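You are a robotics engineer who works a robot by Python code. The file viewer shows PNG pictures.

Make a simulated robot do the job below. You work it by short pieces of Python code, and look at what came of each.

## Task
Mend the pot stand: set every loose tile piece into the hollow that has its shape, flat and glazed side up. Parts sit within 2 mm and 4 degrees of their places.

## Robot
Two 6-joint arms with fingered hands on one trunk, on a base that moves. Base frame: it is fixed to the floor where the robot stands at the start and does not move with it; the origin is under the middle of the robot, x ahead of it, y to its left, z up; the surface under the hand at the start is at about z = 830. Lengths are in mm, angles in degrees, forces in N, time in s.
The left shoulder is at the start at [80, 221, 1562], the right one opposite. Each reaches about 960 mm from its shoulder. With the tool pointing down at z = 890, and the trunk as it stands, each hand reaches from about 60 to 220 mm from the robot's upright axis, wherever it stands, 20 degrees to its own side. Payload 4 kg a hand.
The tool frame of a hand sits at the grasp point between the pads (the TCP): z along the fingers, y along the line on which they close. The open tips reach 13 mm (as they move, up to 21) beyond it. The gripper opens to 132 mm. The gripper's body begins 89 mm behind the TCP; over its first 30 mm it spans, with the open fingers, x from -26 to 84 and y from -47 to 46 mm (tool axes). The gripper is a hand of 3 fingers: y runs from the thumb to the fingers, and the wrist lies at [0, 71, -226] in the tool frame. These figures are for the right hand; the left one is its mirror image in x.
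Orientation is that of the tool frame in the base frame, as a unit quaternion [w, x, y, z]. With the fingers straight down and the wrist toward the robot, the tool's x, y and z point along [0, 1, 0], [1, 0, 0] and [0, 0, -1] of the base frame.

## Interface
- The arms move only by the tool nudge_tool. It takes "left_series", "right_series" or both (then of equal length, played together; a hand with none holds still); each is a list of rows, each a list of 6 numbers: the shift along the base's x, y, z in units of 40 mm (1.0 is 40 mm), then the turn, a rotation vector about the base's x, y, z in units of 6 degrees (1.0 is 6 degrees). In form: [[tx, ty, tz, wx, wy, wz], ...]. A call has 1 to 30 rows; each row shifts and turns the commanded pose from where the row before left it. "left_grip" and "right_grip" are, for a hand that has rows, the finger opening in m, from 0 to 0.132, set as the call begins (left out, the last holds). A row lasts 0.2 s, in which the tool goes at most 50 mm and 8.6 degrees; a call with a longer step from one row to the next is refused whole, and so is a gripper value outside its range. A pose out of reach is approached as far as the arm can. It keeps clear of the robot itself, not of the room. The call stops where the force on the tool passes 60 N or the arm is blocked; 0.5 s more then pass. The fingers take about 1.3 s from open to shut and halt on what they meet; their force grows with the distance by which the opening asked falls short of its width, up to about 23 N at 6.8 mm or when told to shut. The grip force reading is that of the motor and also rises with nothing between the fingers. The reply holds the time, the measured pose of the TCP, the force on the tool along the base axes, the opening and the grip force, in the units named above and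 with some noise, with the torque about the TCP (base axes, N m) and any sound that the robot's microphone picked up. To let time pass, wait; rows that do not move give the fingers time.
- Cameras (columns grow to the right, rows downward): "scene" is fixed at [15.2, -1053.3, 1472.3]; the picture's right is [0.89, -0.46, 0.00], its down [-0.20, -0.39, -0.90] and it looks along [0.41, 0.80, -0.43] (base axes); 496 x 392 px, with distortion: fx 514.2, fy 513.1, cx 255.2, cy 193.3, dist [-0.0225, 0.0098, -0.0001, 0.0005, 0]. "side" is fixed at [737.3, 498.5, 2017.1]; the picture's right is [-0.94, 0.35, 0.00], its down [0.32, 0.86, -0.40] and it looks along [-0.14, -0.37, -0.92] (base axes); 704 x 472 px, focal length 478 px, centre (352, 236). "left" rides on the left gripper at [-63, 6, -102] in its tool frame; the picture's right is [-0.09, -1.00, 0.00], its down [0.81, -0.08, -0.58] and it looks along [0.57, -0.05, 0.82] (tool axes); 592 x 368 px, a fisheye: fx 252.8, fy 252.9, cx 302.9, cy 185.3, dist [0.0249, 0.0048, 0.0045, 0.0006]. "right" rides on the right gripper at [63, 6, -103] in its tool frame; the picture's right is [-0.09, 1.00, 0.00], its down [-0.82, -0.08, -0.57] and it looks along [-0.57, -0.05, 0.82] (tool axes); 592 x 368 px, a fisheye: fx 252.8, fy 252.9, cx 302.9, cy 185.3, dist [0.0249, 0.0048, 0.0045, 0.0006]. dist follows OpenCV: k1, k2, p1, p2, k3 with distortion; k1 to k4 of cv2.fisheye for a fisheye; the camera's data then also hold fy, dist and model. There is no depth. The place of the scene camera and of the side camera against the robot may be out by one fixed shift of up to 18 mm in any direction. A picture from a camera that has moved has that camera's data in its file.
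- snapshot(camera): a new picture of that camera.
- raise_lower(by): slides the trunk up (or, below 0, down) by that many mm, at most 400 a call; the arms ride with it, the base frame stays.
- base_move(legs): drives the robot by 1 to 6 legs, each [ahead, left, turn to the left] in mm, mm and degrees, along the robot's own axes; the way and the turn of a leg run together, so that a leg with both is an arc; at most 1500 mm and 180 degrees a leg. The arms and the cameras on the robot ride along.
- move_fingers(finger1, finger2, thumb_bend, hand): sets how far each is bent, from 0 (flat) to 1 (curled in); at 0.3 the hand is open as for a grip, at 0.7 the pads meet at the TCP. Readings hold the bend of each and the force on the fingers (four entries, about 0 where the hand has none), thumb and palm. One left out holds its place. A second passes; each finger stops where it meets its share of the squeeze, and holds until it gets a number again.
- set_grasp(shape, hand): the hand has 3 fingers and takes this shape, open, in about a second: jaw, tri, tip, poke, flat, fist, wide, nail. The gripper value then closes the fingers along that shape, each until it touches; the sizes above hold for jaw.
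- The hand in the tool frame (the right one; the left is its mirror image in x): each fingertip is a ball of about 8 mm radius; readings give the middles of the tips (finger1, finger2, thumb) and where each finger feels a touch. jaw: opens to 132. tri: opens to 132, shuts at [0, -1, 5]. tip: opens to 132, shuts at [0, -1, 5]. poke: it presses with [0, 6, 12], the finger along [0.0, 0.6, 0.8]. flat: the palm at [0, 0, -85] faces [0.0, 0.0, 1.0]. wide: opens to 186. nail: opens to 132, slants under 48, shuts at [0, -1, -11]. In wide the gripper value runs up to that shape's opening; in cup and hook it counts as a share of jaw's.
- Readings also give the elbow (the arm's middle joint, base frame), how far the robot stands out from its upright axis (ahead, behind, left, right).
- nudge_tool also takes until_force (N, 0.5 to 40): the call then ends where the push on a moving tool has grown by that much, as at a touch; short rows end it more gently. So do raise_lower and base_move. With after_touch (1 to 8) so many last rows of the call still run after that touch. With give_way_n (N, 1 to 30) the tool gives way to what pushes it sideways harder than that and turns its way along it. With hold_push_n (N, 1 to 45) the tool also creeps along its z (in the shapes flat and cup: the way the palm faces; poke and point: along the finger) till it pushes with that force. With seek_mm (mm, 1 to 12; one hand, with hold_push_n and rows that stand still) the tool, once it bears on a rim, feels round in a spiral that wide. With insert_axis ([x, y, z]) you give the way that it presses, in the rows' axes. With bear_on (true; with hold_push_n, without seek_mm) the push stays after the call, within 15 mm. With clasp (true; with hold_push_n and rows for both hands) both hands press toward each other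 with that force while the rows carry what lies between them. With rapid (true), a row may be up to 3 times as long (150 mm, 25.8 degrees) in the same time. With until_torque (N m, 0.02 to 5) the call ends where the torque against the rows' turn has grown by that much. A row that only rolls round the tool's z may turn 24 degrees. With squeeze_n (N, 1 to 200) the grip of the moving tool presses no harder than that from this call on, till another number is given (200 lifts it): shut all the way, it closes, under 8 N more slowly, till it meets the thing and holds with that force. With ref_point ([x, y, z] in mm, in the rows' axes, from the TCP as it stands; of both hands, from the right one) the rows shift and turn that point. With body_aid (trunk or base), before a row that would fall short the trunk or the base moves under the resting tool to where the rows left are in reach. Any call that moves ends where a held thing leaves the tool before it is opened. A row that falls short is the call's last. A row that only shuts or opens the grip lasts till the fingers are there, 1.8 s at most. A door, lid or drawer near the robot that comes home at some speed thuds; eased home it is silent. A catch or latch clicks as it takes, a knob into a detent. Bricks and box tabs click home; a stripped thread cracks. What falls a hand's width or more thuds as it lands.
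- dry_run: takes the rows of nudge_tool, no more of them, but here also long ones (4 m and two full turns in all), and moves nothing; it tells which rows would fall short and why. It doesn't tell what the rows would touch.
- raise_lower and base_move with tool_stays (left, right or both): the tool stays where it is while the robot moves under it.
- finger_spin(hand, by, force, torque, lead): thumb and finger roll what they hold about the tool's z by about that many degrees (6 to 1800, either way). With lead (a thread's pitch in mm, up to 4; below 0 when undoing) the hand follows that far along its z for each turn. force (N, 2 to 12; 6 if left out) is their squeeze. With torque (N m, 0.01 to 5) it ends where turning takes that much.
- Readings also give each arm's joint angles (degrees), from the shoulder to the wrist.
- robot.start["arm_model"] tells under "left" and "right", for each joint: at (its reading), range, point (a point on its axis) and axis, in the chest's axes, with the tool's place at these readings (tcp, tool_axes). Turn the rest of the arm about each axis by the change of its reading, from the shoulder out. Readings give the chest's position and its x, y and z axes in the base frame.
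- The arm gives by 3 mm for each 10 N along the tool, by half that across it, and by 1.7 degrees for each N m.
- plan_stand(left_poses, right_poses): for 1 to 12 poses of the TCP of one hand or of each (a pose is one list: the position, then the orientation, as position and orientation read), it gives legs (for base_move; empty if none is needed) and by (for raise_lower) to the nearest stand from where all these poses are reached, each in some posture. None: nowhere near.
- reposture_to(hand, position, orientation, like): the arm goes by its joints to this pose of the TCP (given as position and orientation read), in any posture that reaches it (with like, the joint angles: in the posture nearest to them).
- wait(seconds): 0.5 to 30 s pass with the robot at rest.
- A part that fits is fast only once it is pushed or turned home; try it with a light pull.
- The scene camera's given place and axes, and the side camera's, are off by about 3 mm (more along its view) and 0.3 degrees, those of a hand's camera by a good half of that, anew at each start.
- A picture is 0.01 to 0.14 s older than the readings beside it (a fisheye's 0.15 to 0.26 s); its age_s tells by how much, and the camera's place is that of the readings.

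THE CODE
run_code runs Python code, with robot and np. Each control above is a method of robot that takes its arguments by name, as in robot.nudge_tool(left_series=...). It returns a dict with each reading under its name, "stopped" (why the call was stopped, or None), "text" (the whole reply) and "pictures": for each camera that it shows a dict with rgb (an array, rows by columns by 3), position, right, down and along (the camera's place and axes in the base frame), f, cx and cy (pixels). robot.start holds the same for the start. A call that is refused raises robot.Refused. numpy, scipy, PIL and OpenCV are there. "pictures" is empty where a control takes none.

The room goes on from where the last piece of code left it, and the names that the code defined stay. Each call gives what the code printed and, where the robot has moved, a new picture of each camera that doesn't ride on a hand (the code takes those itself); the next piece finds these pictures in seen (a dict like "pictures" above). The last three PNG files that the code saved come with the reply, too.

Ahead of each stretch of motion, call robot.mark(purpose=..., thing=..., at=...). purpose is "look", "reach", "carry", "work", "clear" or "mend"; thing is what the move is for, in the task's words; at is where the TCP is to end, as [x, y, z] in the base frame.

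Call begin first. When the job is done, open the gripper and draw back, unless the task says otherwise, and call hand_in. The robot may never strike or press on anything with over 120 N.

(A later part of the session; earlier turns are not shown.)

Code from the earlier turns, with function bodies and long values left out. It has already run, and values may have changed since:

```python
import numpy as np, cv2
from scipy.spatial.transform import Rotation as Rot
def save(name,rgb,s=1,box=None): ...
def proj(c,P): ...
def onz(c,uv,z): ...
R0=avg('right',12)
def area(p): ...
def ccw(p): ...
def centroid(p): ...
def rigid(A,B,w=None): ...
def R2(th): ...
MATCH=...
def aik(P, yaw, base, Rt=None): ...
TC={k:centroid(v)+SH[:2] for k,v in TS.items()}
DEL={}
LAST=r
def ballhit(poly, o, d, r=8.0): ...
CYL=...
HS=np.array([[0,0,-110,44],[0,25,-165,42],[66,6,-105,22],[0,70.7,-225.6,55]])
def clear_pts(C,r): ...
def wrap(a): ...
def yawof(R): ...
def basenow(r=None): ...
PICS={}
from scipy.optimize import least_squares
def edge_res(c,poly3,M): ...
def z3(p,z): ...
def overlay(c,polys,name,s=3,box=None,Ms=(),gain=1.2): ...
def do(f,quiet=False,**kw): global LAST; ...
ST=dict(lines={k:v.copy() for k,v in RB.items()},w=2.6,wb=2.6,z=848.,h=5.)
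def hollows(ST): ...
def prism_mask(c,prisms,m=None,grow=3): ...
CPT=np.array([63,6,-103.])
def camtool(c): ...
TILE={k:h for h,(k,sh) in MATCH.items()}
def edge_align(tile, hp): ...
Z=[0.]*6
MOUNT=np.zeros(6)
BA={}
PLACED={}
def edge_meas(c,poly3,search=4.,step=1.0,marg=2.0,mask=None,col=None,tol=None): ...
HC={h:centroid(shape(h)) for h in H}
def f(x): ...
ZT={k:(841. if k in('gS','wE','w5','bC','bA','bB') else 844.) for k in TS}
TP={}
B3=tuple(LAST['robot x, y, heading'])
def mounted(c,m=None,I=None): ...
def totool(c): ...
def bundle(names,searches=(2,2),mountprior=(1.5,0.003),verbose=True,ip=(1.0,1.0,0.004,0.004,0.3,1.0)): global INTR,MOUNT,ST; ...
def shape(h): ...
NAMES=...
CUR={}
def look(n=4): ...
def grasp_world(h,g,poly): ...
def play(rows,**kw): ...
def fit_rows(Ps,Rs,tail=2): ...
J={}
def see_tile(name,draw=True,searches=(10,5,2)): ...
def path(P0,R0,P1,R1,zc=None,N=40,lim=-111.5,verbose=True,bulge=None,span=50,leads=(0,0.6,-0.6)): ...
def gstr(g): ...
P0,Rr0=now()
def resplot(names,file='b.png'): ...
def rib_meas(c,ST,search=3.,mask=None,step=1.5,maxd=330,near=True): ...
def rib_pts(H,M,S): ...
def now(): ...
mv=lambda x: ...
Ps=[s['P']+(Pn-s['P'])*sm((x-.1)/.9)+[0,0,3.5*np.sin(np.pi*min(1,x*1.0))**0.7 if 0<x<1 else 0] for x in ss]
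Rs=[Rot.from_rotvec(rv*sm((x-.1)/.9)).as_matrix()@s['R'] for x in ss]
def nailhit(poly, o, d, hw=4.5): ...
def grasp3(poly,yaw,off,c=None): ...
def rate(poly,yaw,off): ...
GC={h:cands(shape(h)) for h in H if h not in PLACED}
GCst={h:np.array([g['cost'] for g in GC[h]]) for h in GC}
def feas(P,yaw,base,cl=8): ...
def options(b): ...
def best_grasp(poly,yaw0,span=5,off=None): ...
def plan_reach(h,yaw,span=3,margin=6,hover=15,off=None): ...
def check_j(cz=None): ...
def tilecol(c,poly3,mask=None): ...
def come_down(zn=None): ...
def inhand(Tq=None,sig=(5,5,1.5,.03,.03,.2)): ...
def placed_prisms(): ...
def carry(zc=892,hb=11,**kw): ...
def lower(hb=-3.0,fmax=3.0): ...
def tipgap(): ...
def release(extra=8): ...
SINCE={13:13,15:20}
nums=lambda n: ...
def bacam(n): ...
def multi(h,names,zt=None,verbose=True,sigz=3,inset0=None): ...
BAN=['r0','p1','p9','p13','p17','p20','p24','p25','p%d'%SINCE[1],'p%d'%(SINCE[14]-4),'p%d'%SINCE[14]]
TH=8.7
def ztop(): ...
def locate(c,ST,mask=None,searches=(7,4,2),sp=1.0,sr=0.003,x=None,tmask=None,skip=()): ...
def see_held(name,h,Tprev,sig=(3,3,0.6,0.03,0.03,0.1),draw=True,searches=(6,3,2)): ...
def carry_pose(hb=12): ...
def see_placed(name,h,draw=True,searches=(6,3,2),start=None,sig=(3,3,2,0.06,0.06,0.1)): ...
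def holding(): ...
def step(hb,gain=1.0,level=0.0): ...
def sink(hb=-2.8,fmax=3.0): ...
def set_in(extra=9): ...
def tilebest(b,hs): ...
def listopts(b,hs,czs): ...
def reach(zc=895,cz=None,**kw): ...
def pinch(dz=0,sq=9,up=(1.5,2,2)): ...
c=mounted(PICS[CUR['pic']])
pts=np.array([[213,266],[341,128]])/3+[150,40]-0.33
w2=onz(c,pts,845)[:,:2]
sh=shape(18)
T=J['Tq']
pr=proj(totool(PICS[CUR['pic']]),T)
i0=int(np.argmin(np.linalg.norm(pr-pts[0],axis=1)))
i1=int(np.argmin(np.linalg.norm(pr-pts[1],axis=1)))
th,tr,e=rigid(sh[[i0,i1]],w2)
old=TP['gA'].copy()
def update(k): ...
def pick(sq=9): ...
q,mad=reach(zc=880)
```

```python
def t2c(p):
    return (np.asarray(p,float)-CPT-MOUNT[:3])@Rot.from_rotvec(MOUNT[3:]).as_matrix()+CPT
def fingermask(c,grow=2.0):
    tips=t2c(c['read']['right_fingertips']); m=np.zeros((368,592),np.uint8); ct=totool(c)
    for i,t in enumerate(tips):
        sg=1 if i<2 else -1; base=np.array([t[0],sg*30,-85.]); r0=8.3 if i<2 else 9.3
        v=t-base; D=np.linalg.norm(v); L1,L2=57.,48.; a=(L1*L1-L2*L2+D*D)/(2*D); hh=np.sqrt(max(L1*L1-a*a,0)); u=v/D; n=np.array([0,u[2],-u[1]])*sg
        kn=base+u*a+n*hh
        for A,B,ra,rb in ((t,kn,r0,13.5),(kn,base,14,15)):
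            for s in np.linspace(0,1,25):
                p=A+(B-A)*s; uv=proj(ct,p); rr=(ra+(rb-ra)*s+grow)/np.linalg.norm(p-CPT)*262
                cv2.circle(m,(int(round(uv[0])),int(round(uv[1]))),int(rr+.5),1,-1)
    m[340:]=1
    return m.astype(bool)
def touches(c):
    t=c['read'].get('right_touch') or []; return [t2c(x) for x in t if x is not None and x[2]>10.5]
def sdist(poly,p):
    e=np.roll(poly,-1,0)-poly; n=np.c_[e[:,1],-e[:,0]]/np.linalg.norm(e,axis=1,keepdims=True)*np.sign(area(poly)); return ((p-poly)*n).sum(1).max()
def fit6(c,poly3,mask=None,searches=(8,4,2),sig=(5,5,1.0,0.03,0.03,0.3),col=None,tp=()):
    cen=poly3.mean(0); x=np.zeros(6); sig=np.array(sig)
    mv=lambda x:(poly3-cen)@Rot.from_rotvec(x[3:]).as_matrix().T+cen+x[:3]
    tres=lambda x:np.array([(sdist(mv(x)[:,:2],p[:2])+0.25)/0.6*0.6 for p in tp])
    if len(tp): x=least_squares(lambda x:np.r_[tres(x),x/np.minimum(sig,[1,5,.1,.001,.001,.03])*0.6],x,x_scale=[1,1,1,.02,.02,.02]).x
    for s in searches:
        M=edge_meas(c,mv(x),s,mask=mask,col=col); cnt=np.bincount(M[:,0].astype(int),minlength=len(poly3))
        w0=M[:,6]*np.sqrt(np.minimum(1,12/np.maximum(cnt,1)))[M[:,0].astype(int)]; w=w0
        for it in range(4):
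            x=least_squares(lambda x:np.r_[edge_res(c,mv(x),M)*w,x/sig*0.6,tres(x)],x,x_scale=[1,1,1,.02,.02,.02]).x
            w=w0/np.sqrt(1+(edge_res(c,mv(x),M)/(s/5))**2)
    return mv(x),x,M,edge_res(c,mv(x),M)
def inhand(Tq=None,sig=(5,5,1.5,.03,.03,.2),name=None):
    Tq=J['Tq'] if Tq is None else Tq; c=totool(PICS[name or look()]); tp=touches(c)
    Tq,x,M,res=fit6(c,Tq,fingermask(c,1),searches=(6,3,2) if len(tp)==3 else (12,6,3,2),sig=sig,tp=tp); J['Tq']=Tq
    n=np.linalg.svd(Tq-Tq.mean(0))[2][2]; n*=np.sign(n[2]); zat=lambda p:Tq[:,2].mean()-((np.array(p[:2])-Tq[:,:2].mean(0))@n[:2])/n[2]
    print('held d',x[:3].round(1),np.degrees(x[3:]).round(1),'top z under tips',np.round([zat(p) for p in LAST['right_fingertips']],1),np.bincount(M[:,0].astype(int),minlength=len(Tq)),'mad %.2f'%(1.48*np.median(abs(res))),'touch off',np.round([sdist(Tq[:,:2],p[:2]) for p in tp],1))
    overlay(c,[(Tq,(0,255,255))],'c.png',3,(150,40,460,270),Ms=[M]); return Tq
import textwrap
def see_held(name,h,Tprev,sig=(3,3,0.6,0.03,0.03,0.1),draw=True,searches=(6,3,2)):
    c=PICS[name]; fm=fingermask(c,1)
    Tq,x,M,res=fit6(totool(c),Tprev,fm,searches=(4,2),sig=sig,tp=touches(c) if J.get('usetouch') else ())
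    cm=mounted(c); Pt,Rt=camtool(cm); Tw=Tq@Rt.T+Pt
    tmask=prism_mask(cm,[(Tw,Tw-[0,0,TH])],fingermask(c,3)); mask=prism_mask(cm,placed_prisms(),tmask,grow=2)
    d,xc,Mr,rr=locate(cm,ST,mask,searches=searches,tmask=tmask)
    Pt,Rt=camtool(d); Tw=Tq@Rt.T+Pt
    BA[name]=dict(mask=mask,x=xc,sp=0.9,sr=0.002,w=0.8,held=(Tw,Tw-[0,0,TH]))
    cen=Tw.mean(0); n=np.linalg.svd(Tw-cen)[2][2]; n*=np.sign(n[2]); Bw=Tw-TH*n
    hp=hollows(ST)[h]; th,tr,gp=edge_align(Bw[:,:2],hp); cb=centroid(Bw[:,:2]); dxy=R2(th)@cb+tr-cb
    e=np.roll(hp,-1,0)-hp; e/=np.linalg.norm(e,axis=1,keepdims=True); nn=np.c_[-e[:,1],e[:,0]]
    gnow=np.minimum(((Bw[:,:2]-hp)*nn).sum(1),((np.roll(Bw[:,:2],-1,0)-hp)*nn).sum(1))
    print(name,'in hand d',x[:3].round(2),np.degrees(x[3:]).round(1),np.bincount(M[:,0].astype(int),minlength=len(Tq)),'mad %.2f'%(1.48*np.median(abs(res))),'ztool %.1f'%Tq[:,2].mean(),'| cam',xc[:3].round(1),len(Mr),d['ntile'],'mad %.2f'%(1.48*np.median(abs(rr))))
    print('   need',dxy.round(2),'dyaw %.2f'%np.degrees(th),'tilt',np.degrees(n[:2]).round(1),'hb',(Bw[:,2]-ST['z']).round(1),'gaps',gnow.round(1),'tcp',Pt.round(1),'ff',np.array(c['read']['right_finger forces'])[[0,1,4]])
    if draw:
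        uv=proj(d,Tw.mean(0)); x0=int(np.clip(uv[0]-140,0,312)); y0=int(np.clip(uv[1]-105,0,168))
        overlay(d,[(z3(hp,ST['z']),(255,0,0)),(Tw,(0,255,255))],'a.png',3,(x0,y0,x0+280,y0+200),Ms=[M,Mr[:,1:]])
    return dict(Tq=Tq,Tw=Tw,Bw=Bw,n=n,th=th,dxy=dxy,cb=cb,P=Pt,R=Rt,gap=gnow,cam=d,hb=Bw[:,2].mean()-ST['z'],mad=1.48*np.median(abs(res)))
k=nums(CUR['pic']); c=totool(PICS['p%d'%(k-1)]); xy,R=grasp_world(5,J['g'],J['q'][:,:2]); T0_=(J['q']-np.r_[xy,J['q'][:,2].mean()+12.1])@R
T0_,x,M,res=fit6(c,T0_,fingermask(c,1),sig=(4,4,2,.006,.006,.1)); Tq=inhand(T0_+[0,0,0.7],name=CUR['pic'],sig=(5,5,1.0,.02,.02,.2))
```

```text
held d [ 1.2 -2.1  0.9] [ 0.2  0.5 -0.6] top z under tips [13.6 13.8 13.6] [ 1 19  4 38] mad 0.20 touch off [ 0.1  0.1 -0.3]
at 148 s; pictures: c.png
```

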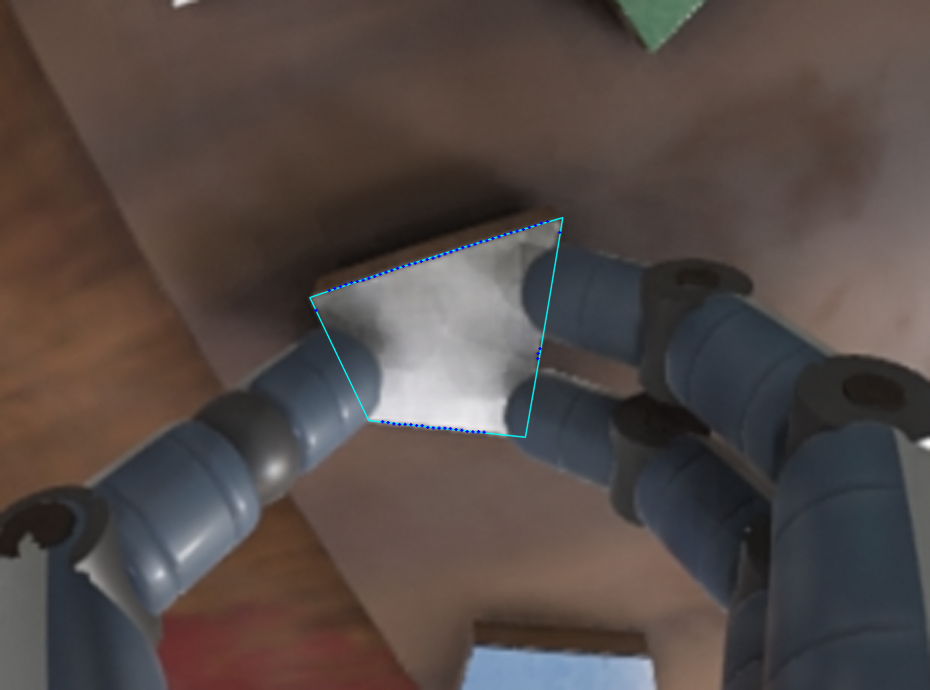

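```python
print('flask foot',onz(mounted(R0),np.array([[900,210],[915,175],[960,160]])/2,838).round())
J['usetouch']=True; carry(zc=895); set_in()
```

```text
flask foot [[ 797. -267.  838.]
 [ 804. -247.  838.]
 [ 834. -236.  838.]]
path yaw -106->-108 lead 0.0 bulge 0 tilt 0 err 0.000 clear 26 body 0 Jmin [ -15.    0.    0.   42.   23. -100.   69.] Jmax [ 63.  38.   0.  99.  40. -59. 143.]
t 152.8 stop None p [699.2, -201.1, 883.7] q [0.0, 0.988, -0.154, 0.005] F [0.4, -0.1, 0.4] w 24.4 gf 7.8
  tips [[11.9, 18.7, 5.2], [-11.8, 14.6, 5.1], [-0.2, -21.6, 2.3]] ff [1.8, 1.7, 0.0, 0.1, 3.4, 0.1] touch [[16.2, 18.1, 13.6], [-6.6, 12.8, 13.3], [5.4, -22.4, 13.5]] chest 1475.0
p58 in hand d [ 1.53 -0.08  0.5 ] [-0.6  1.2  0.6] [ 6 19  5 39] mad 0.30 ztool 14.2 | cam [ 1.7 -1.7 -1.1] 739 53 mad 0.25
   need [-1.47  1.82] dyaw 0.42 tilt [-1.3  0.9] hb [10.7 10.1 10.2 11.3] gaps [ 3.1  3.5  0.4 -0.3] tcp [ 699.6 -203.2  883.7] ff [1.8 1.7 3.4]
p59 in hand d [-0.05 -0.02  0.06] [-0.   0.1  0.1] [ 6 19  5 39] mad 0.24 ztool 14.2 | cam [-0.2  0.  -1.2] 718 53 mad 0.26
   need [ 0.83 -1.03] dyaw 0.06 tilt [-1.3  0.9] hb [2.8 2.1 2.2 3.4] gaps [0.5 0.2 2.  2.3] tcp [ 697.4 -200.4  875.8] ff [1.9 1.6 3.3]
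   cmd [-1.47  1.79 -7.98 -0.    0.    0.42] got [-2.23  2.78 -7.91]
p60 in hand d [-0.02  0.09  0.03] [-0.   0.1 -0.1] [ 6 19  4 39] mad 0.20 ztool 14.3 | cam [-0.7 -0.  -0.7] 729 52 mad 0.26
   need [-0.33 -0.5 ] dyaw 0.01 tilt [-1.3  0.9] hb [2.5 1.8 1.9 3.1] gaps [1.  1.4 2.1 1.2] tcp [ 698.6 -200.8  875.5] ff [1.7 1.7 3.4]
   cmd [ 0.62 -0.77 -0.49  0.   -0.    0.05] got [ 1.19 -0.44 -0.27]
p61 in hand d [-0.09 -0.05  0.13] [0.  0.1 0.1] [ 6 19  6 39] mad 0.17 ztool 14.4 | cam [ 0.2 -1.  -0.6] 711 53 mad 0.28
   need [ 0.45 -0.33] dyaw 0.12 tilt [-1.4  0.9] hb [-2.7 -3.3 -3.3 -2. ] gaps [1.2 0.8 1.5 1.9] tcp [ 697.9 -201.1  870.5] ff [1.9 1.6 3.3]
   sunk got [-0.72 -0.24 -5.01]
t 158.3 stop None p [698.6, -200.3, 880.3] q [0.0, 0.989, -0.15, 0.003] F [-0.1, -0.7, 0.2] w 31.9 gf 0.2
  tips [[11.8, 23.9, 5.9], [-11.3, 23.5, 5.9], [-0.1, -24.8, 3.9]] ff [0.0, 0.1, 0.1, 0.1, 0.1, 0.1] touch None chest 1475.1
p62 H5 free: d [-0.4   0.44 -1.91] [-1.1  2.8 -0.1] res 0.12 | flat: d [ 0.4 -0. ] yaw -0.4 res 0.44 [21 20 38 38] | ribs 750 54 mad 0.26
at 158 s; pictures: scene, side, a.png, b.png
```

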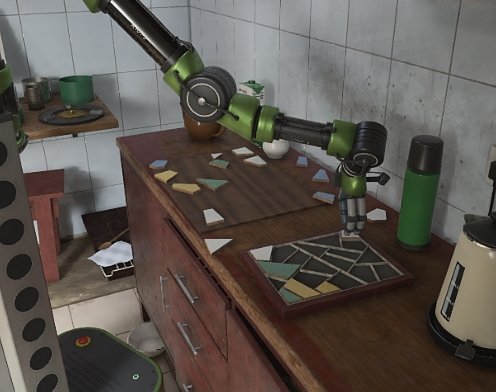

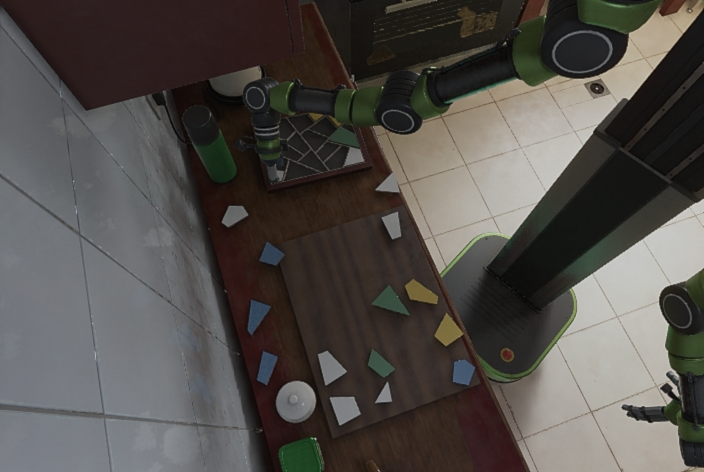

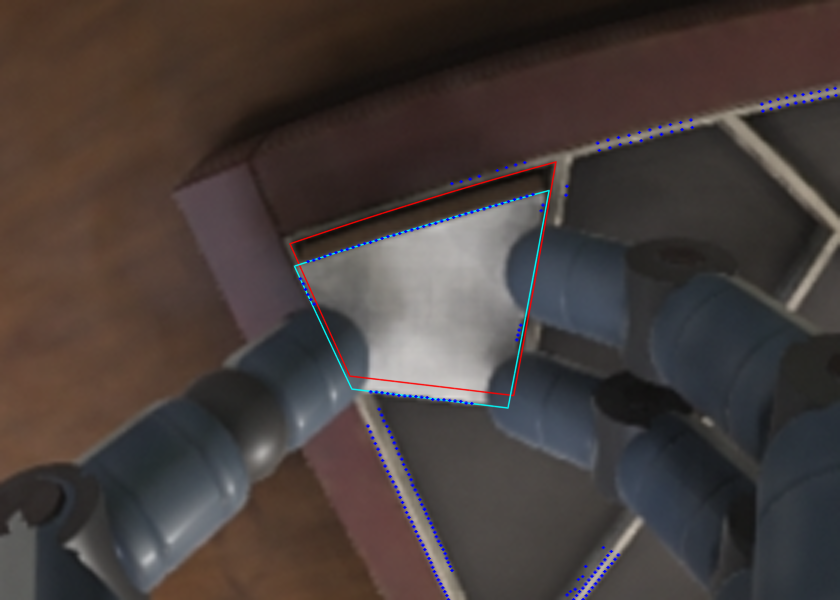

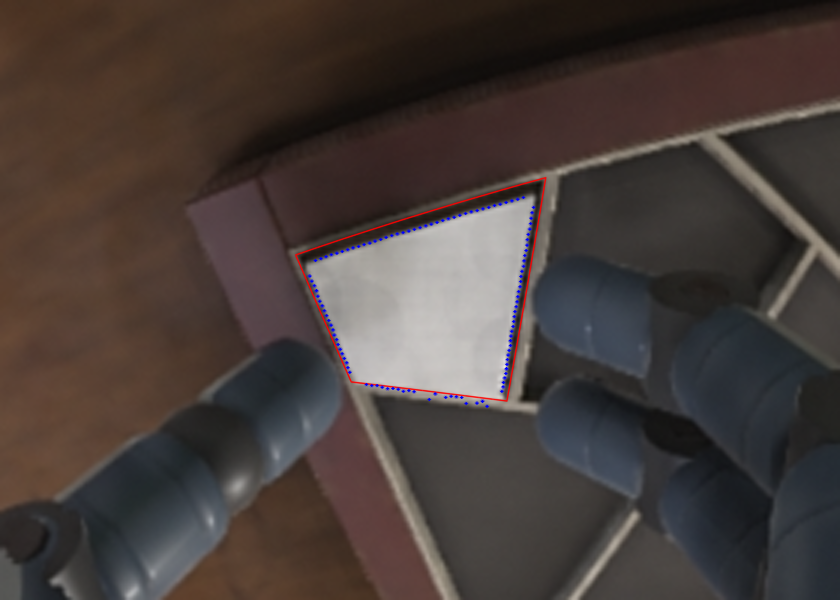

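```python
BAN+=['p47','p51','p58','p62']; bundle(BAN,searches=(2,2),ip=(0.5,0.5,0.002,0.002,0.3,1.0),verbose=False)
for h in PLACED:
    q,x=multi(h,[n for n in BAN if nums(n)>=SINCE[h]]); q,x=multi(h,[n for n in BAN if nums(n)>=SINCE[h]],verbose=False,sigz=0.3); PLACED[h]=q[:,:2]
def graspV(poly,yaw,off):
    c=centroid(poly); d=np.array([np.cos(np.radians(yaw)),np.sin(np.radians(yaw))]); e=np.array([-d[1],d[0]]); o=c+off*e
    h=[nailhit(poly,o+12*e,d),nailhit(poly,o-12*e,d),nailhit(poly,o,-d)]
    if any(x is None for x in h): return None
    P=np.array([[(x[1]-o)@e,(x[1]-o)@d] for x in h]); N=np.array([[-x[2]@e,-x[2]@d] for x in h]); best=99
    for u in (0.4,0.5,0.6):
        a=np.linspace(-1.6,1.6,81); r1=P[0]-P[2]; r2=P[1]-P[2]; b=(-r1[0]*u-r1[1]*a-r2[0]*(1-u))/r2[1]
        F=np.stack([np.stack([a,-u+0*a],-1),np.stack([b,-(1-u)+0*a],-1),np.stack([-a-b,1+0*a],-1)],1)
        cs=(F*N).sum(-1)/np.linalg.norm(F,axis=-1); best=min(best,np.degrees(np.arccos(np.clip(cs.min(1).max(),-1,1))))
    cm=np.array([-off,0]); T=ccw(P); mar=min(((T[(i+1)%3]-T[i])[0]*(cm-T[i])[1]-(T[(i+1)%3]-T[i])[1]*(cm-T[i])[0])/np.linalg.norm(T[(i+1)%3]-T[i]) for i in range(3))
    return dict(yaw=yaw,off=off,ang=best,emar=best,ds=h[0][0]-h[1][0],w=max(h[0][0],h[1][0])+h[2][0],mid=o+d*(max(h[0][0],h[1][0])-h[2][0])/2,edges=[x[3] for x in h],com=mar,nang=[float(np.degrees(np.arccos(min(1,abs(n[1]))))) for n in N],
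      wb=max(ballhit(poly,o+12*e,d)[0],ballhit(poly,o-12*e,d)[0])+ballhit(poly,o,-d)[0]-16)
GV={}
for h in (2,3,4,9,11,16,20,18,6):
    sh=shape(h); out=[]
    for yaw in np.arange(-180,180,2.):
        gs=[g for g in (graspV(sh,yaw,o) for o in np.arange(-10,10.1,1)) if g and min(g['edges'])>=0 and g['edges'][0]!=g['edges'][1] and max(g['nang'])<72]
        for g in gs: g['cost']=g['ang']+0.4*abs(g['ds'])+1.2*max(0,2-g['com'])+0.2*max(0,max(g['nang'])-45)+0.2*max(0,g['w']-55)
        if gs: out.append(min(gs,key=lambda g:g['cost']))
    GV[h]=out; sel=[]
    for g in sorted(out,key=lambda g:g['cost']):
        if g['cost']<24 and all(abs(wrap(g['yaw']-s['yaw']))>20 for s in sel): sel.append(g)
    print(h,MATCH[h][0],round(DEL[h]))
    for g in sel: print('    ',gstr(g))
```

```text
z 850.44 w 2.44 wb 1.43 h 4.91 mount [-0.04  0.46 -0.51] [-0.04 -0.24 -0.19] intr [-4.230e-02 -5.513e-01  8.000e-04 -5.000e-04 -4.900e-02 -6.420e-02]
H13 views 6 dxy [ 0.5  -0.15] ztop 854.16 tilt [-0.7 -0.3] yaw -0.1 inset -0.05 mad 0.15
H15 views 4 dxy [-0.25  0.36] ztop 854.57 tilt [0.1 0.9] yaw -0.3 inset -0.04 mad 0.14
H1 views 7 dxy [1.07 0.37] ztop 854.17 tilt [0.7 0. ] yaw 0.3 inset -0.02 mad 0.15
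H14 views 4 dxy [0.07 0.32] ztop 854.32 tilt [-1.3  0.9] yaw -0.1 inset -0.06 mad 0.14
H17 views 1 dxy [ 0.5  -0.46] ztop 854.12 tilt [-0.1  1.9] yaw 0.4 inset 0.03 mad 0.13
H5 views 1 dxy [-0.35  0.52] ztop 852.40 tilt [0.2 3.7] yaw -0.4 inset 0.06 mad 0.15
2 y5 86
     yaw 118.0 off -4.0 w 47.3 ang 4 worst 4 ds -7.2 com 1.9 nang [26. 33.  1.] edges [1, 0, 3] cost 7
     yaw 52.0 off -4.0 w 83.7 ang 4 worst 4 ds -5.0 com 2.2 nang [33. 36.  2.] edges [0, 4, 2] cost 11
     yaw -164.0 off 6.0 w 84.2 ang 1 worst 1 ds 14.3 com 0.1 nang [38. 52.  0.] edges [2, 1, 4] cost 16
     yaw -22.0 off 8.0 w 56.9 ang 11 worst 11 ds 11.9 com -2.1 nang [38. 39. 14.] edges [4, 3, 1] cost 21
3 bB 68
     yaw -116.0 off 3.0 w 57.7 ang 8 worst 8 ds 16.5 com 2.5 nang [55. 48. 19.] edges [2, 1, 3] cost 17
     yaw -4.0 off -4.0 w 58.4 ang 8 worst 8 ds -16.1 com 1.9 nang [49. 57. 20.] edges [3, 2, 1] cost 18
     yaw 124.0 off -1.0 w 73.7 ang 10 worst 10 ds -4.6 com -0.0 nang [72. 39.  5.] edges [1, 0, 2] cost 24
4 gT 33
     yaw -88.0 off 4.0 w 58.8 ang 3 worst 3 ds 9.9 com 1.8 nang [57. 47.  7.] edges [2, 1, 0] cost 10
     yaw 154.0 off 1.0 w 73.1 ang 3 worst 3 ds 3.2 com 1.5 nang [71. 69.  5.] edges [1, 0, 2] cost 14
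     yaw 32.0 off -3.0 w 68.6 ang 3 worst 3 ds -17.7 com 2.5 nang [53. 63. 13.] edges [0, 2, 1] cost 16
9 wE -177
     yaw 64.0 off -3.0 w 54.7 ang 1 worst 1 ds -5.2 com 2.8 nang [58. 69.  4.] edges [0, 2, 1] cost 8
     yaw -180.0 off 3.0 w 54.0 ang 3 worst 3 ds 4.5 com 2.8 nang [68. 58.  5.] edges [1, 0, 2] cost 9
     yaw -58.0 off -1.0 w 46.1 ang 4 worst 4 ds 2.0 com -0.7 nang [53. 54.  0.] edges [2, 1, 0] cost 10
11 w5 -127
     yaw 86.0 off 0.0 w 66.9 ang 4 worst 4 ds -2.6 com 2.1 nang [36. 18.  1.] edges [0, 4, 2] cost 7
     yaw 156.0 off -2.0 w 48.2 ang 7 worst 7 ds 0.1 com 2.7 nang [40. 34.  2.] edges [1, 0, 3] cost 7
     yaw 18.0 off 5.0 w 58.7 ang 1 worst 1 ds 8.8 com 0.9 nang [50. 40.  2.] edges [4, 3, 1] cost 7
     yaw -60.0 off -4.0 w 63.0 ang 2 worst 2 ds -11.2 com 2.1 nang [38. 35.  2.] edges [3, 2, 0] cost 8
     yaw -114.0 off -1.0 w 67.6 ang 8 worst 8 ds 8.1 com 2.9 nang [19. 50.  2.] edges [2, 1, 4] cost 14
16 wT -132
     yaw -6.0 off 0.0 w 24.9 ang 3 worst 3 ds -4.1 com 0.4 nang [44. 52.  1.] edges [0, 2, 1] cost 8
     yaw 108.0 off 0.0 w 32.9 ang 1 worst 1 ds -7.8 com 1.4 nang [67. 70. 14.] edges [1, 0, 2] cost 10
     yaw -122.0 off 0.0 w 34.0 ang 2 worst 2 ds 11.1 com 0.8 nang [64. 63. 20.] edges [2, 1, 0] cost 12
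20 yA 96
     yaw -128.0 off 3.0 w 57.4 ang 8 worst 8 ds 5.1 com 2.9 nang [59. 34.  7.] edges [2, 1, 3] cost 13
     yaw 102.0 off 0.0 w 59.0 ang 12 worst 12 ds -0.3 com 1.0 nang [20. 57.  9.] edges [0, 3, 2] cost 17
18 gA -90
     yaw 54.0 off -2.0 w 57.7 ang 6 worst 6 ds -4.5 com -0.3 nang [65. 38.  0.] edges [0, 3, 1] cost 15
     yaw -170.0 off 1.0 w 61.4 ang 8 worst 8 ds -1.4 com 0.5 nang [44. 71.  6.] edges [1, 0, 3] cost 17
     yaw -84.0 off -4.0 w 43.9 ang 20 worst 20 ds -7.4 com 1.9 nang [26. 42. 23.] edges [2, 1, 0] cost 24
6 bl5 91
     yaw 176.0 off 0.0 w 53.0 ang 4 worst 4 ds -1.1 com 1.7 nang [49. 27.  1.] edges [2, 1, 4] cost 6
     yaw -32.0 off 0.0 w 53.2 ang 6 worst 6 ds 0.7 com 1.6 nang [27. 26.  1.] edges [4, 3, 1] cost 7
     yaw 40.0 off -4.0 w 48.7 ang 7 worst 7 ds -4.5 com 2.0 nang [22. 45.  5.] edges [0, 4, 2] cost 9
     yaw 118.0 off -1.0 w 54.0 ang 7 worst 7 ds 0.7 com 2.5 nang [31. 56.  4.] edges [1, 0, 3] cost 10
     yaw -110.0 off 4.0 w 50.3 ang 9 worst 9 ds 5.5 com 2.0 nang [52. 25.  8.] edges [3, 2, 0] cost 13
at 158 s; pictures: none, as the robot has not moved
```

```python
import inspect, types
fn=[k for k,v in globals().items() if isinstance(v,types.FunctionType)]
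print(fn)
print(now())
print(PLACED)
import time
```

```text
['save', 'camR', 'proj', 'ray', 'onz', 'tri', 'ortho', 'q2R', 'R2q', 'avg', 'o2w', 'back', 'map_coordinates', 'fit_edges', 'isect', 'area', 'ccw', 'centroid', 'samp', 'plots', 'cellpoly', 'inset', 'rigid', 'R2', 'rotax', 'fk', 'ik', 'Rdown', 'aik', 'feas', 'score', 'pinches', 'show', 'ballhit', 'grasp3', 'cands', 'clear_pts', 'clearance', 'evalstand', 'pdist', 'conflicts', 'options', 'plan_order', 'wrap', 'pose', 'yawof', 'chest', 'basenow', 'ikw', 'fkw', 'timeit', 'sm', 'psi', 'path', 'do', 'snap', 'least_squares', 'gaussian_filter1d', 'pix', 'valid', 'toolpose_from_cam', '_cal', 'fingermask', 'edge_meas', 'edge_res', 'z3', 'place2', 'fit_free', 'overlay', 'movecam', 'unpack', 'f', 'ballring', 'best_grasp', 'gstr', 'line', 'tilecol', 'hollows', 'prism_mask', 'rib_meas', 'rib_pts', 'rib_res', 'locate', 'camtool', 'match_shift', 'edge_align', 'shoulder', 'totool', 'fit6', 'mounted', 'mkST', 'bundle', 'shape', 'placed_prisms', 'see_held', 'target', 'see_placed', 'plan2', 'showplan', 'intr', '_rp', 'now', 'look', 'grasp_world', 'play', 'fit_rows', 'plan_reach', 'check_j', 'see_tile', 'reach', 'descend_rows', 'grab', 'shut', 'rescale', 'carry_pose', 'carry', 'align', 'lower', 'release', 'trunk', 'dry_q', 'bodypen', 'rate', 'resplot', 'mv', 'nailhit', '_feas', 'come_down', 'pinch', 'inhand', 'tipgap', 'nums', 'bacam', 'multi', 'ztop', 'holding', 'step', 'sink', 'set_in', 'pick', 'tilebest', 'listopts', 'update', 't2c', 'touches', 'sdist', 'graspV']
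(array([ 697.20497583, -200.2367631 ,  880.71152607]), array([[ 9.56052829e-01, -2.93193594e-01,  7.10431337e-04],
       [-2.93194080e-01, -9.56052674e-01,  7.18227270e-04],
       [ 4.68630146e-04, -8.94957476e-04, -9.99999490e-01]]))
{13: array([[ 542.58430942, -336.89094577],
       [ 509.60763438, -349.65536518],
       [ 516.21745517, -369.75584168],
       [ 553.63220289, -372.85817527]]), 15: array([[ 451.91432362, -317.03403171],
       [ 442.96365223, -322.63270545],
       [ 439.44743804, -363.05974959],
       [ 468.97111462, -365.62603769]]), 1: array([[ 514.5963698 , -164.74314284],
       [ 457.23852647, -160.38151579],
       [ 454.22212437, -200.06602689],
       [ 477.41691774, -216.91494258]]), 14: array([[ 485.87878656, -295.66478377],
       [ 456.71153124, -314.05859447],
       [ 475.18977581, -366.00718984],
       [ 509.97464077, -368.90053384]]), 17: array([[ 529.06307657, -262.61033206],
       [ 452.80752091, -207.45330774],
       [ 449.44071934, -253.20353129],
       [ 481.59404423, -293.19292302]]), 5: array([[ 718.67933655, -182.19426645],
       [ 693.02478818, -179.90872508],
       [ 677.86966522, -205.08530194],
       [ 714.83191341, -225.45363904]])}
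at 158 s; pictures: none, as the robot has not moved
```

```python
print(HS)
p=robot.snapshot(camera='side')['pictures']['side']; save('a.png',p['rgb'],2)
p=robot.snapshot(camera='scene')['pictures']['scene']; save('b.png',p['rgb'],2)
```

```text
[[   0.     0.  -110.    44. ]
 [   0.    25.  -165.    42. ]
 [  66.     6.  -105.    22. ]
 [   0.    70.7 -225.6   55. ]]
at 158 s; pictures: a.png, b.png
```

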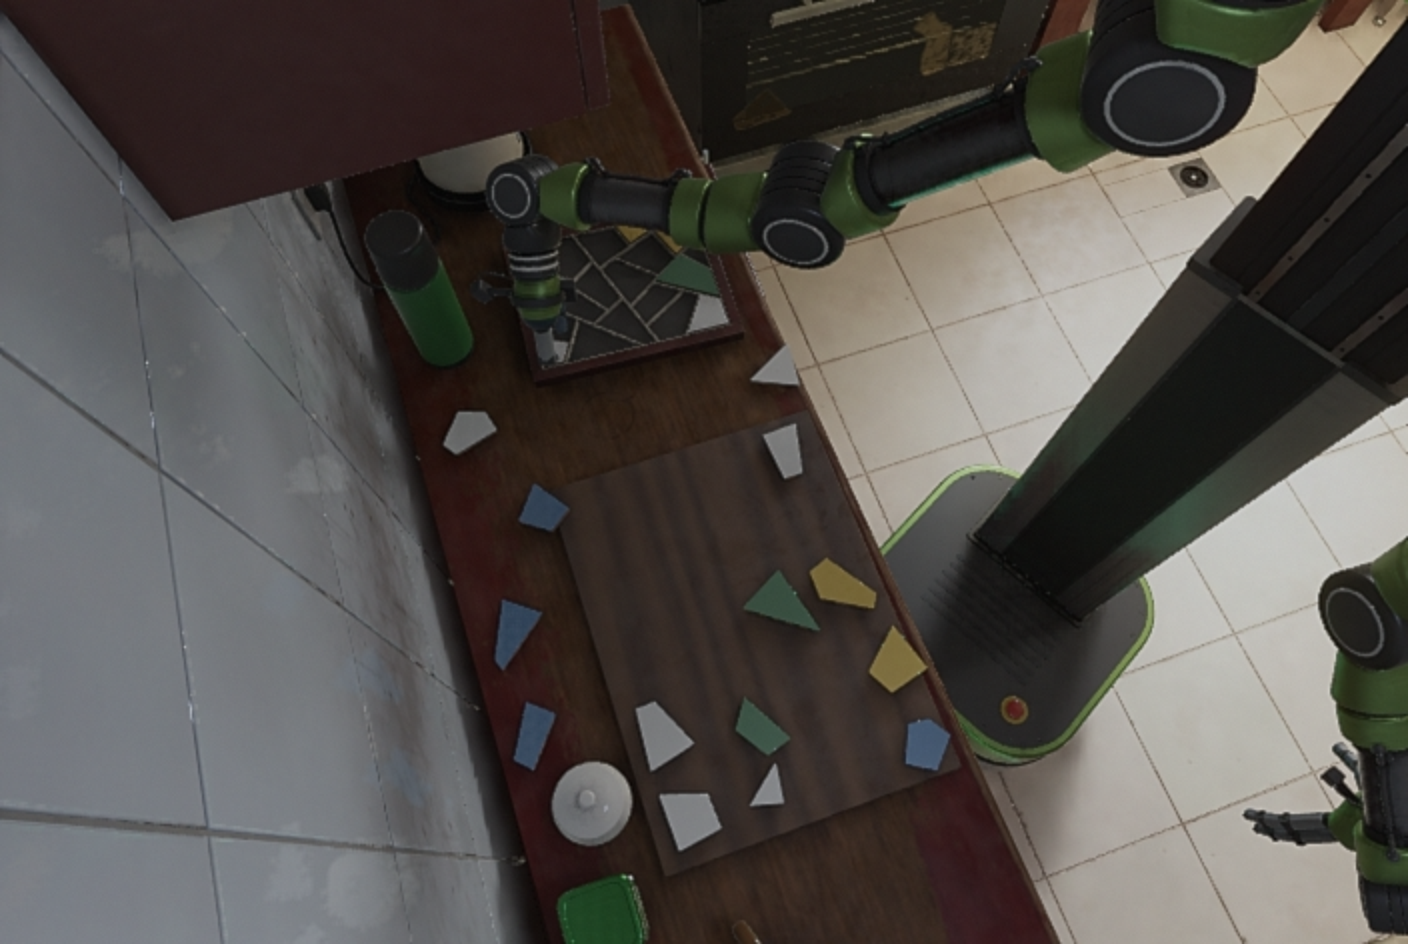

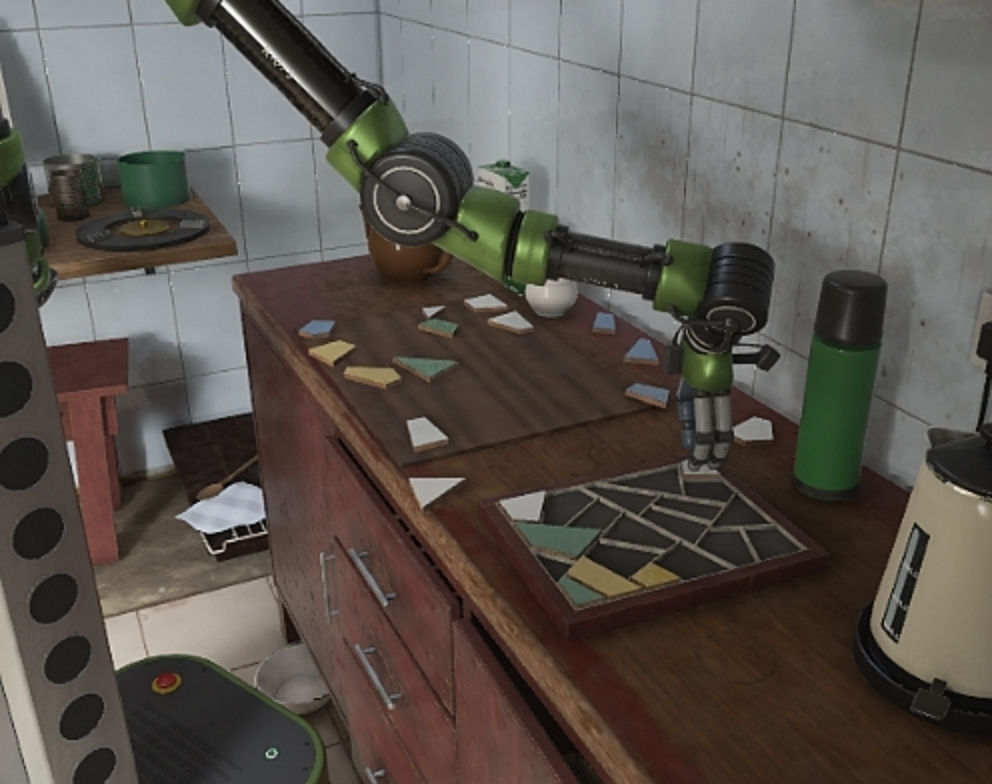

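```python
rem=[h for h in MATCH if h not in PLACED]
print(rem, basenow())
im=np.full((900,1100,3),255,np.uint8)
def W2(p): return (int((p[0]-420)*3.2),int((-140-p[1])*3.2))
for h,hp in hollows(ST).items():
    pts=np.array([W2(p) for p in shape(h)],np.int32)
    if h in PLACED: cv2.fillPoly(im,[pts],(200,230,200))
    cv2.polylines(im,[pts],True,(0,0,0),1,cv2.LINE_AA); c=W2(centroid(hp)); cv2.putText(im,'%d %s'%(h,MATCH[h][0]),(c[0]-30,c[1]),0,0.6,(200,0,0),2)
save('a.png',im)
print(type(GV),list(GV.keys()))
h=list(GV.keys())[0]; print(len(GV[h]),GV[h][0] if isinstance(GV[h],list) else GV[h])
```

```text
[2, 3, 4, 6, 7, 8, 9, 10, 11, 12, 16, 18, 19, 20] (37.0, 247.4, 25.9, 1475.1)
<class 'dict'> [2, 3, 4, 9, 11, 16, 20, 18, 6]
97 {'yaw': np.float64(-164.0), 'off': np.float64(6.0), 'ang': np.float64(0.949101684932393), 'emar': np.float64(0.949101684932393), 'ds': np.float64(14.340206067830337), 'w': np.float64(84.2322105151608), 'mid': array([ 521.32181357, -203.37050069]), 'edges': [2, 1, 4], 'com': np.float64(0.14213139158837507), 'nang': [37.710706569157615, 51.765251694773454, 0.21397335963033992], 'wb': np.float64(82.84850554783557), 'cost': np.float64(16.11411888414533)}
at 158 s; pictures: a.png
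```

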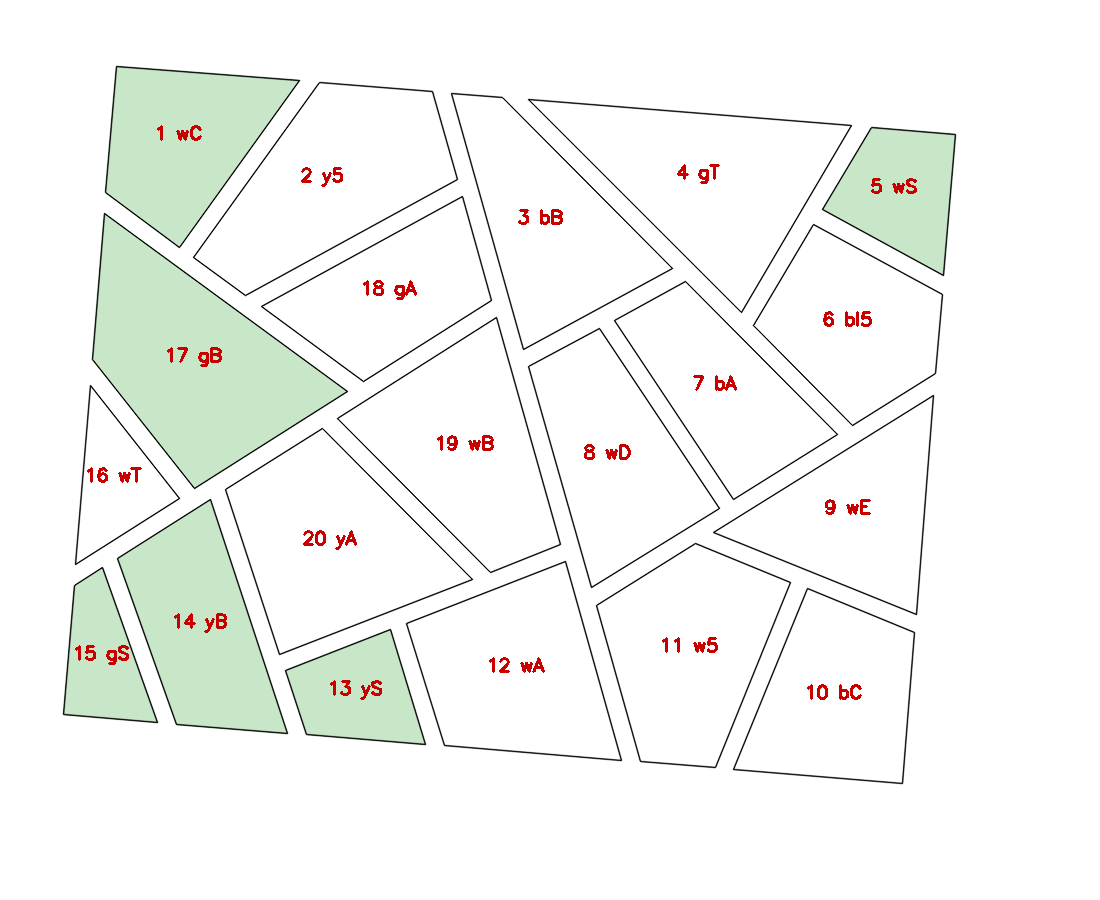

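```python
def listV(b,hs,czs,top=6):
    for h in hs:
        k=MATCH[h][0]; gs=sorted(GV[h],key=lambda g:g['cost']); seen_=[]; n=0
        for g in gs:
            if any(abs(wrap(g['yaw']-y))<5 for y in seen_): continue
            ok=[]
            for cz in czs:
                y=np.array([g['yaw']]); cl=5
                f=feas([*TC[k],ZT[k]+11],y-DEL[h],(*b,cz),cl)&feas([*TC[k],ZT[k]+27],y-DEL[h],(*b,cz),cl)&feas([*HC[h],867],y,(*b,cz))&feas([*HC[h],883],y,(*b,cz))
                if f[0]:
                    q0=aik(np.r_[TC[k],860],y-DEL[h],(*b,cz))[0][0]; q1=aik(np.r_[HC[h],870],y,(*b,cz))[0][0]; ok.append('%d(%d>%d)'%(cz,q0[6],q1[6]))
            if ok or n<3:
                print(h,k,gstr(g),'wb %.0f'%g['wb'],ok); seen_.append(g['yaw']); n+=1
            if n>=top: break
listV(B3,[16,3,4,9,2,11,6,20],[1340,1400,1475,1550],4)
```

```text
16 wT yaw -6.0 off 0.0 w 24.9 ang 3 worst 3 ds -4.1 com 0.4 nang [44. 52.  1.] edges [0, 2, 1] cost 8 wb 24 []
16 wT yaw 108.0 off 0.0 w 32.9 ang 1 worst 1 ds -7.8 com 1.4 nang [67. 70. 14.] edges [1, 0, 2] cost 10 wb 35 ['1340(158>-163)', '1400(155>-161)', '1475(151>-158)', '1550(144>-153)']
16 wT yaw -122.0 off 0.0 w 34.0 ang 2 worst 2 ds 11.1 com 0.8 nang [64. 63. 20.] edges [2, 1, 0] cost 12 wb 34 []
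16 wT yaw 12.0 off -8.0 w 28.9 ang 15 worst 15 ds 13.4 com -6.0 nang [26. 70. 17.] edges [0, 2, 1] cost 34 wb 27 ['1475(-90>-67)']
3 bB yaw -116.0 off 3.0 w 57.7 ang 8 worst 8 ds 16.5 com 2.5 nang [55. 48. 19.] edges [2, 1, 3] cost 17 wb 55 ['1475(-161>74)']
3 bB yaw -4.0 off -4.0 w 58.4 ang 8 worst 8 ds -16.1 com 1.9 nang [49. 57. 20.] edges [3, 2, 1] cost 18 wb 56 []
3 bB yaw -122.0 off 7.0 w 54.7 ang 7 worst 7 ds 13.2 com -1.2 nang [61. 42. 13.] edges [2, 1, 3] cost 19 wb 53 ['1400(-157>88)', '1475(-150>79)']
4 gT yaw -88.0 off 4.0 w 58.8 ang 3 worst 3 ds 9.9 com 1.8 nang [57. 47.  7.] edges [2, 1, 0] cost 10 wb 58 ['1475(133>52)']
4 gT yaw 154.0 off 1.0 w 73.1 ang 3 worst 3 ds 3.2 com 1.5 nang [71. 69.  5.] edges [1, 0, 2] cost 14 wb 76 []
4 gT yaw -82.0 off 2.0 w 58.1 ang 10 worst 10 ds 7.5 com 1.9 nang [51. 53. 13.] edges [2, 1, 0] cost 15 wb 56 []
4 gT yaw -94.0 off 10.0 w 53.1 ang 5 worst 5 ds 1.5 com -4.3 nang [63. 41.  1.] edges [2, 1, 0] cost 17 wb 54 ['1475(140>58)']
9 wE yaw 64.0 off -3.0 w 54.7 ang 1 worst 1 ds -5.2 com 2.8 nang [58. 69.  4.] edges [0, 2, 1] cost 8 wb 57 ['1475(74>-83)']
9 wE yaw -180.0 off 3.0 w 54.0 ang 3 worst 3 ds 4.5 com 2.8 nang [68. 58.  5.] edges [1, 0, 2] cost 9 wb 56 []
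9 wE yaw -58.0 off -1.0 w 46.1 ang 4 worst 4 ds 2.0 com -0.7 nang [53. 54.  0.] edges [2, 1, 0] cost 10 wb 45 []
9 wE yaw 54.0 off 3.0 w 58.7 ang 5 worst 5 ds -11.1 com -2.5 nang [68. 59. 14.] edges [0, 2, 1] cost 20 wb 58 ['1400(90>-86)']
2 y5 yaw 118.0 off -4.0 w 47.3 ang 4 worst 4 ds -7.2 com 1.9 nang [26. 33.  1.] edges [1, 0, 3] cost 7 wb 46 []
2 y5 yaw 52.0 off -4.0 w 83.7 ang 4 worst 4 ds -5.0 com 2.2 nang [33. 36.  2.] edges [0, 4, 2] cost 11 wb 82 ['1550(57>-79)']
2 y5 yaw 112.0 off -2.0 w 48.2 ang 9 worst 9 ds -8.1 com 2.2 nang [32. 27.  7.] edges [1, 0, 3] cost 12 wb 46 []
2 y5 yaw -164.0 off 6.0 w 84.2 ang 1 worst 1 ds 14.3 com 0.1 nang [38. 52.  0.] edges [2, 1, 4] cost 16 wb 83 ['1475(-72>111)', '1550(-65>103)']
11 w5 yaw 86.0 off 0.0 w 66.9 ang 4 worst 4 ds -2.6 com 2.1 nang [36. 18.  1.] edges [0, 4, 2] cost 7 wb 66 ['1340(119>-127)', '1400(111>-122)']
11 w5 yaw 156.0 off -2.0 w 48.2 ang 7 worst 7 ds 0.1 com 2.7 nang [40. 34.  2.] edges [1, 0, 3] cost 7 wb 47 []
11 w5 yaw 18.0 off 5.0 w 58.7 ang 1 worst 1 ds 8.8 com 0.9 nang [50. 40.  2.] edges [4, 3, 1] cost 7 wb 58 ['1400(-156>-58)']
11 w5 yaw 24.0 off 3.0 w 58.7 ang 7 worst 7 ds 8.0 com 3.0 nang [44. 46.  8.] edges [4, 3, 1] cost 11 wb 57 ['1400(-164>-64)']
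6 bl5 yaw 176.0 off 0.0 w 53.0 ang 4 worst 4 ds -1.1 com 1.7 nang [49. 27.  1.] edges [2, 1, 4] cost 6 wb 52 ['1550(-23>127)']
6 bl5 yaw -32.0 off 0.0 w 53.2 ang 6 worst 6 ds 0.7 com 1.6 nang [27. 26.  1.] edges [4, 3, 1] cost 7 wb 52 []
6 bl5 yaw 40.0 off -4.0 w 48.7 ang 7 worst 7 ds -4.5 com 2.0 nang [22. 45.  5.] edges [0, 4, 2] cost 9 wb 47 ['1400(107>-73)', '1475(99>-62)']
6 bl5 yaw 118.0 off -1.0 w 54.0 ang 7 worst 7 ds 0.7 com 2.5 nang [31. 56.  4.] edges [1, 0, 3] cost 10 wb 53 ['1550(27>-131)']
20 yA yaw -128.0 off 3.0 w 57.4 ang 8 worst 8 ds 5.1 com 2.9 nang [59. 34.  7.] edges [2, 1, 3] cost 13 wb 57 ['1475(-80>72)', '1550(-72>62)']
20 yA yaw 102.0 off 0.0 w 59.0 ang 12 worst 12 ds -0.3 com 1.0 nang [20. 57.  9.] edges [0, 3, 2] cost 17 wb 58 []
20 yA yaw -122.0 off 1.0 w 57.3 ang 13 worst 13 ds 3.7 com 1.7 nang [53. 40. 13.] edges [2, 1, 3] cost 17 wb 56 ['1475(-85>67)', '1550(-77>57)']
20 yA yaw -134.0 off 8.0 w 53.2 ang 12 worst 12 ds -1.0 com -2.2 nang [65. 28.  1.] edges [2, 1, 3] cost 21 wb 54 ['1475(-76>77)', '1550(-68>67)']
at 158 s; pictures: none, as the robot has not moved
```

```python
plan_reach(12,-165); check_j(); print(J['hover'][0].round(1), yawof(J['hover'][1]))
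P0,Rr0=now(); Ps,Rs=path(P0,Rr0,*J['hover'],zc=895,span=J['open']/2+16,verbose=2); print(len(fit_rows(Ps,Rs)))
print(CYL)
```

```text
wA yaw -163.0 off 1.5 w 52.6 ang 1 worst 1 ds -0.1 com 2.5 nang [0. 0. 1.] edges [1, 1, 3] cost 1
  hover True [ -12.   34.   -0.   48.  -29.  -51. -133.] clear 43 body 0
  pick True [ -12.   35.   -0.   44.  -30.  -48. -130.] clear 40 body 0
  over True [ 82.  28.   0.  59.  39. -77. 101.] clear 70 body 0
  place True [ 82.  29.   0.  55.  40. -75.  99.] clear 70 body 0
[729.5 438.  872.6] -177.60566678456954
    path yaw -107->182 lead 0.0 bulge 0 tilt 28 err 0.000 clear -9 body 0 Jmin [ -12.   13.    0.   44.  -41. -112. -134.] Jmax [ 63.  37.   0.  87.  37. -51.  69.]
    path yaw -107->182 lead 0.0 bulge 60 tilt 22 err 0.000 clear -16 body 0 Jmin [ -12.   26.    0.   44.  -41. -111. -134.] Jmax [ 63.  37.   0.  67.  37. -51.  69.]
    path yaw -107->182 lead 0.0 bulge 120 tilt 16 err 0.000 clear -16 body 0 Jmin [ -12.   33.    0.   27.  -43. -104. -134.] Jmax [ 63.  48.   0.  52.  37. -51.  69.]
    path yaw -107->182 lead 0.0 bulge -60 tilt 30 err 0.000 clear 1 body 0 Jmin [ -12.    2.    0.   44.  -41. -112. -134.] Jmax [ 63.  37.   0.  99.  37. -51.  69.]
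    path yaw -107->182 lead 0.6 bulge 0 tilt 26 err 0.000 clear -7 body 0 Jmin [ -12.   13.    0.   44.  -41. -113. -134.] Jmax [ 63.  37.   0.  85.  37. -51.  69.]
    path yaw -107->182 lead 0.6 bulge 60 tilt 6 err 0.000 clear -16 body 0 Jmin [ -12.   33.    0.   27.  -41. -113. -134.] Jmax [ 63.  48.   0.  52.  37. -51.  69.]
    path yaw -107->182 lead 0.6 bulge 120 tilt 18 err 0.000 clear -16 body 0 Jmin [ -12.   33.    0.   22.  -42. -100. -134.] Jmax [ 63.  51.   0.  52.  37. -51.  69.]
    path yaw -107->182 lead 0.6 bulge -60 tilt 30 err 0.000 clear -0 body 0 Jmin [ -13.    2.    0.   44.  -41. -112. -134.] Jmax [ 63.  37.   0.  99.  37. -51.  69.]
    path yaw -107->182 lead -0.6 bulge 0 tilt 26 err 0.000 clear -10 body 0 Jmin [ -12.   15.    0.   44.  -41. -112. -134.] Jmax [ 63.  37.   0.  83.  37. -51.  69.]
    path yaw -107->182 lead -0.6 bulge 60 tilt 22 err 0.000 clear -16 body 0 Jmin [ -12.   25.    0.   44.  -41. -111. -134.] Jmax [ 63.  38.   0.  68.  37. -51.  69.]
    path yaw -107->182 lead -0.6 bulge 120 tilt 10 err 0.000 clear -16 body 0 Jmin [ -12.   33.    0.   22.  -42. -108. -134.] Jmax [ 63.  51.   0.  52.  37. -51.  69.]
    path yaw -107->182 lead -0.6 bulge -60 tilt 28 err 0.000 clear 1 body 0 Jmin [ -12.    4.    0.   44.  -41. -112. -134.] Jmax [ 63.  37.   0.  95.  37. -51.  69.]
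Traceback (most recent call last):
  File "code96", line 2, in <module>
    P0,Rr0=now(); Ps,Rs=path(P0,Rr0,*J['hover'],zc=895,span=J['open']/2+16,verbose=2); print(len(fit_rows(Ps,Rs)))
                        ~~~~^^^^^^^^^^^^^^^^^^^^^^^^^^^^^^^^^^^^^^^^^^^^^^^^^^^^^^^^^
  File "code51", line 48, in path
    raise RuntimeError('no path')
RuntimeError: no path
at 158 s; pictures: none, as the robot has not moved
```

```python
print(CYL)
J['cl']=-50
Ps,Rs=path(P0,Rr0,*J['hover'],zc=895,span=J['open']/2+16,bulge=0,leads=(0,))
for i in range(0,41,2):
    print(i,Ps[i].round(),round(yawof(Rs[i])),[round(float(clear_pts(Ps[i]+Rs[i]@x[:3],x[3]))) for x in HS],[round(float(clear_pts(Ps[i]+Rs[i]@np.array([0,sg*48,-10.]),16))) for sg in (1,-1)])
J.pop('cl')
```

```text
[('thermos', 839, -268, 40, 1088), ('kettle', 715, -565, 100, 1070), ('sugar', 829, 387, 48, 910), ('tin', 850, 520, 62, 960), ('carton', 850, 600, 60, 1060), ('teapot', 690, 690, 85, 960)]
path yaw -107->182 lead 0.0 bulge 0 tilt 28 err 0.000 clear -9 body 0 Jmin [ -12.   13.    0.   44.  -41. -112. -134.] Jmax [ 63.  37.   0.  87.  37. -51.  69.]
0 [ 697. -200.  881.] -107 [73, 74, 29, 69] [101, 115]
2 [ 698. -194.  885.] -104 [76, 74, 33, 67] [100, 121]
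4 [ 698. -177.  888.] -97 [87, 82, 50, 66] [97, 138]
6 [ 700. -151.  891.] -85 [112, 104, 88, 79] [97, 164]
8 [ 701. -116.  894.] -69 [147, 140, 145, 108] [108, 195]
10 [704. -75. 898.] -50 [186, 183, 179, 152] [137, 228]
12 [706. -28. 901.] -29 [215, 221, 200, 197] [163, 238]
14 [708.  22. 903.] -6 [217, 222, 224, 197] [156, 240]
16 [711.  76. 901.] 18 [211, 216, 244, 190] [154, 236]
18 [714. 130. 899.] 43 [204, 211, 225, 191] [160, 224]
20 [717. 184. 896.] 67 [184, 204, 210, 194] [124, 206]
22 [719. 236. 895.] 91 [140, 171, 192, 197] [89, 164]
24 [722. 285. 895.] 113 [105, 147, 171, 188] [76, 108]
26 [724. 330. 895.] 133 [80, 134, 146, 183] [76, 53]
28 [726. 369. 895.] 151 [69, 129, 122, 172] [81, 10]
30 [728. 400. 894.] 165 [65, 118, 102, 159] [86, -9]
32 [729. 423. 892.] 176 [58, 107, 88, 151] [89, -2]
34 [729. 436. 888.] -179 [49, 100, 79, 146] [91, 8]
36 [730. 438. 884.] -178 [46, 96, 75, 144] [91, 10]
38 [730. 438. 878.] -178 [44, 92, 70, 142] [91, 10]
40 [730. 438. 873.] -178 [43, 89, 66, 141] [91, 10]
at 158 s; pictures: scene, side
```

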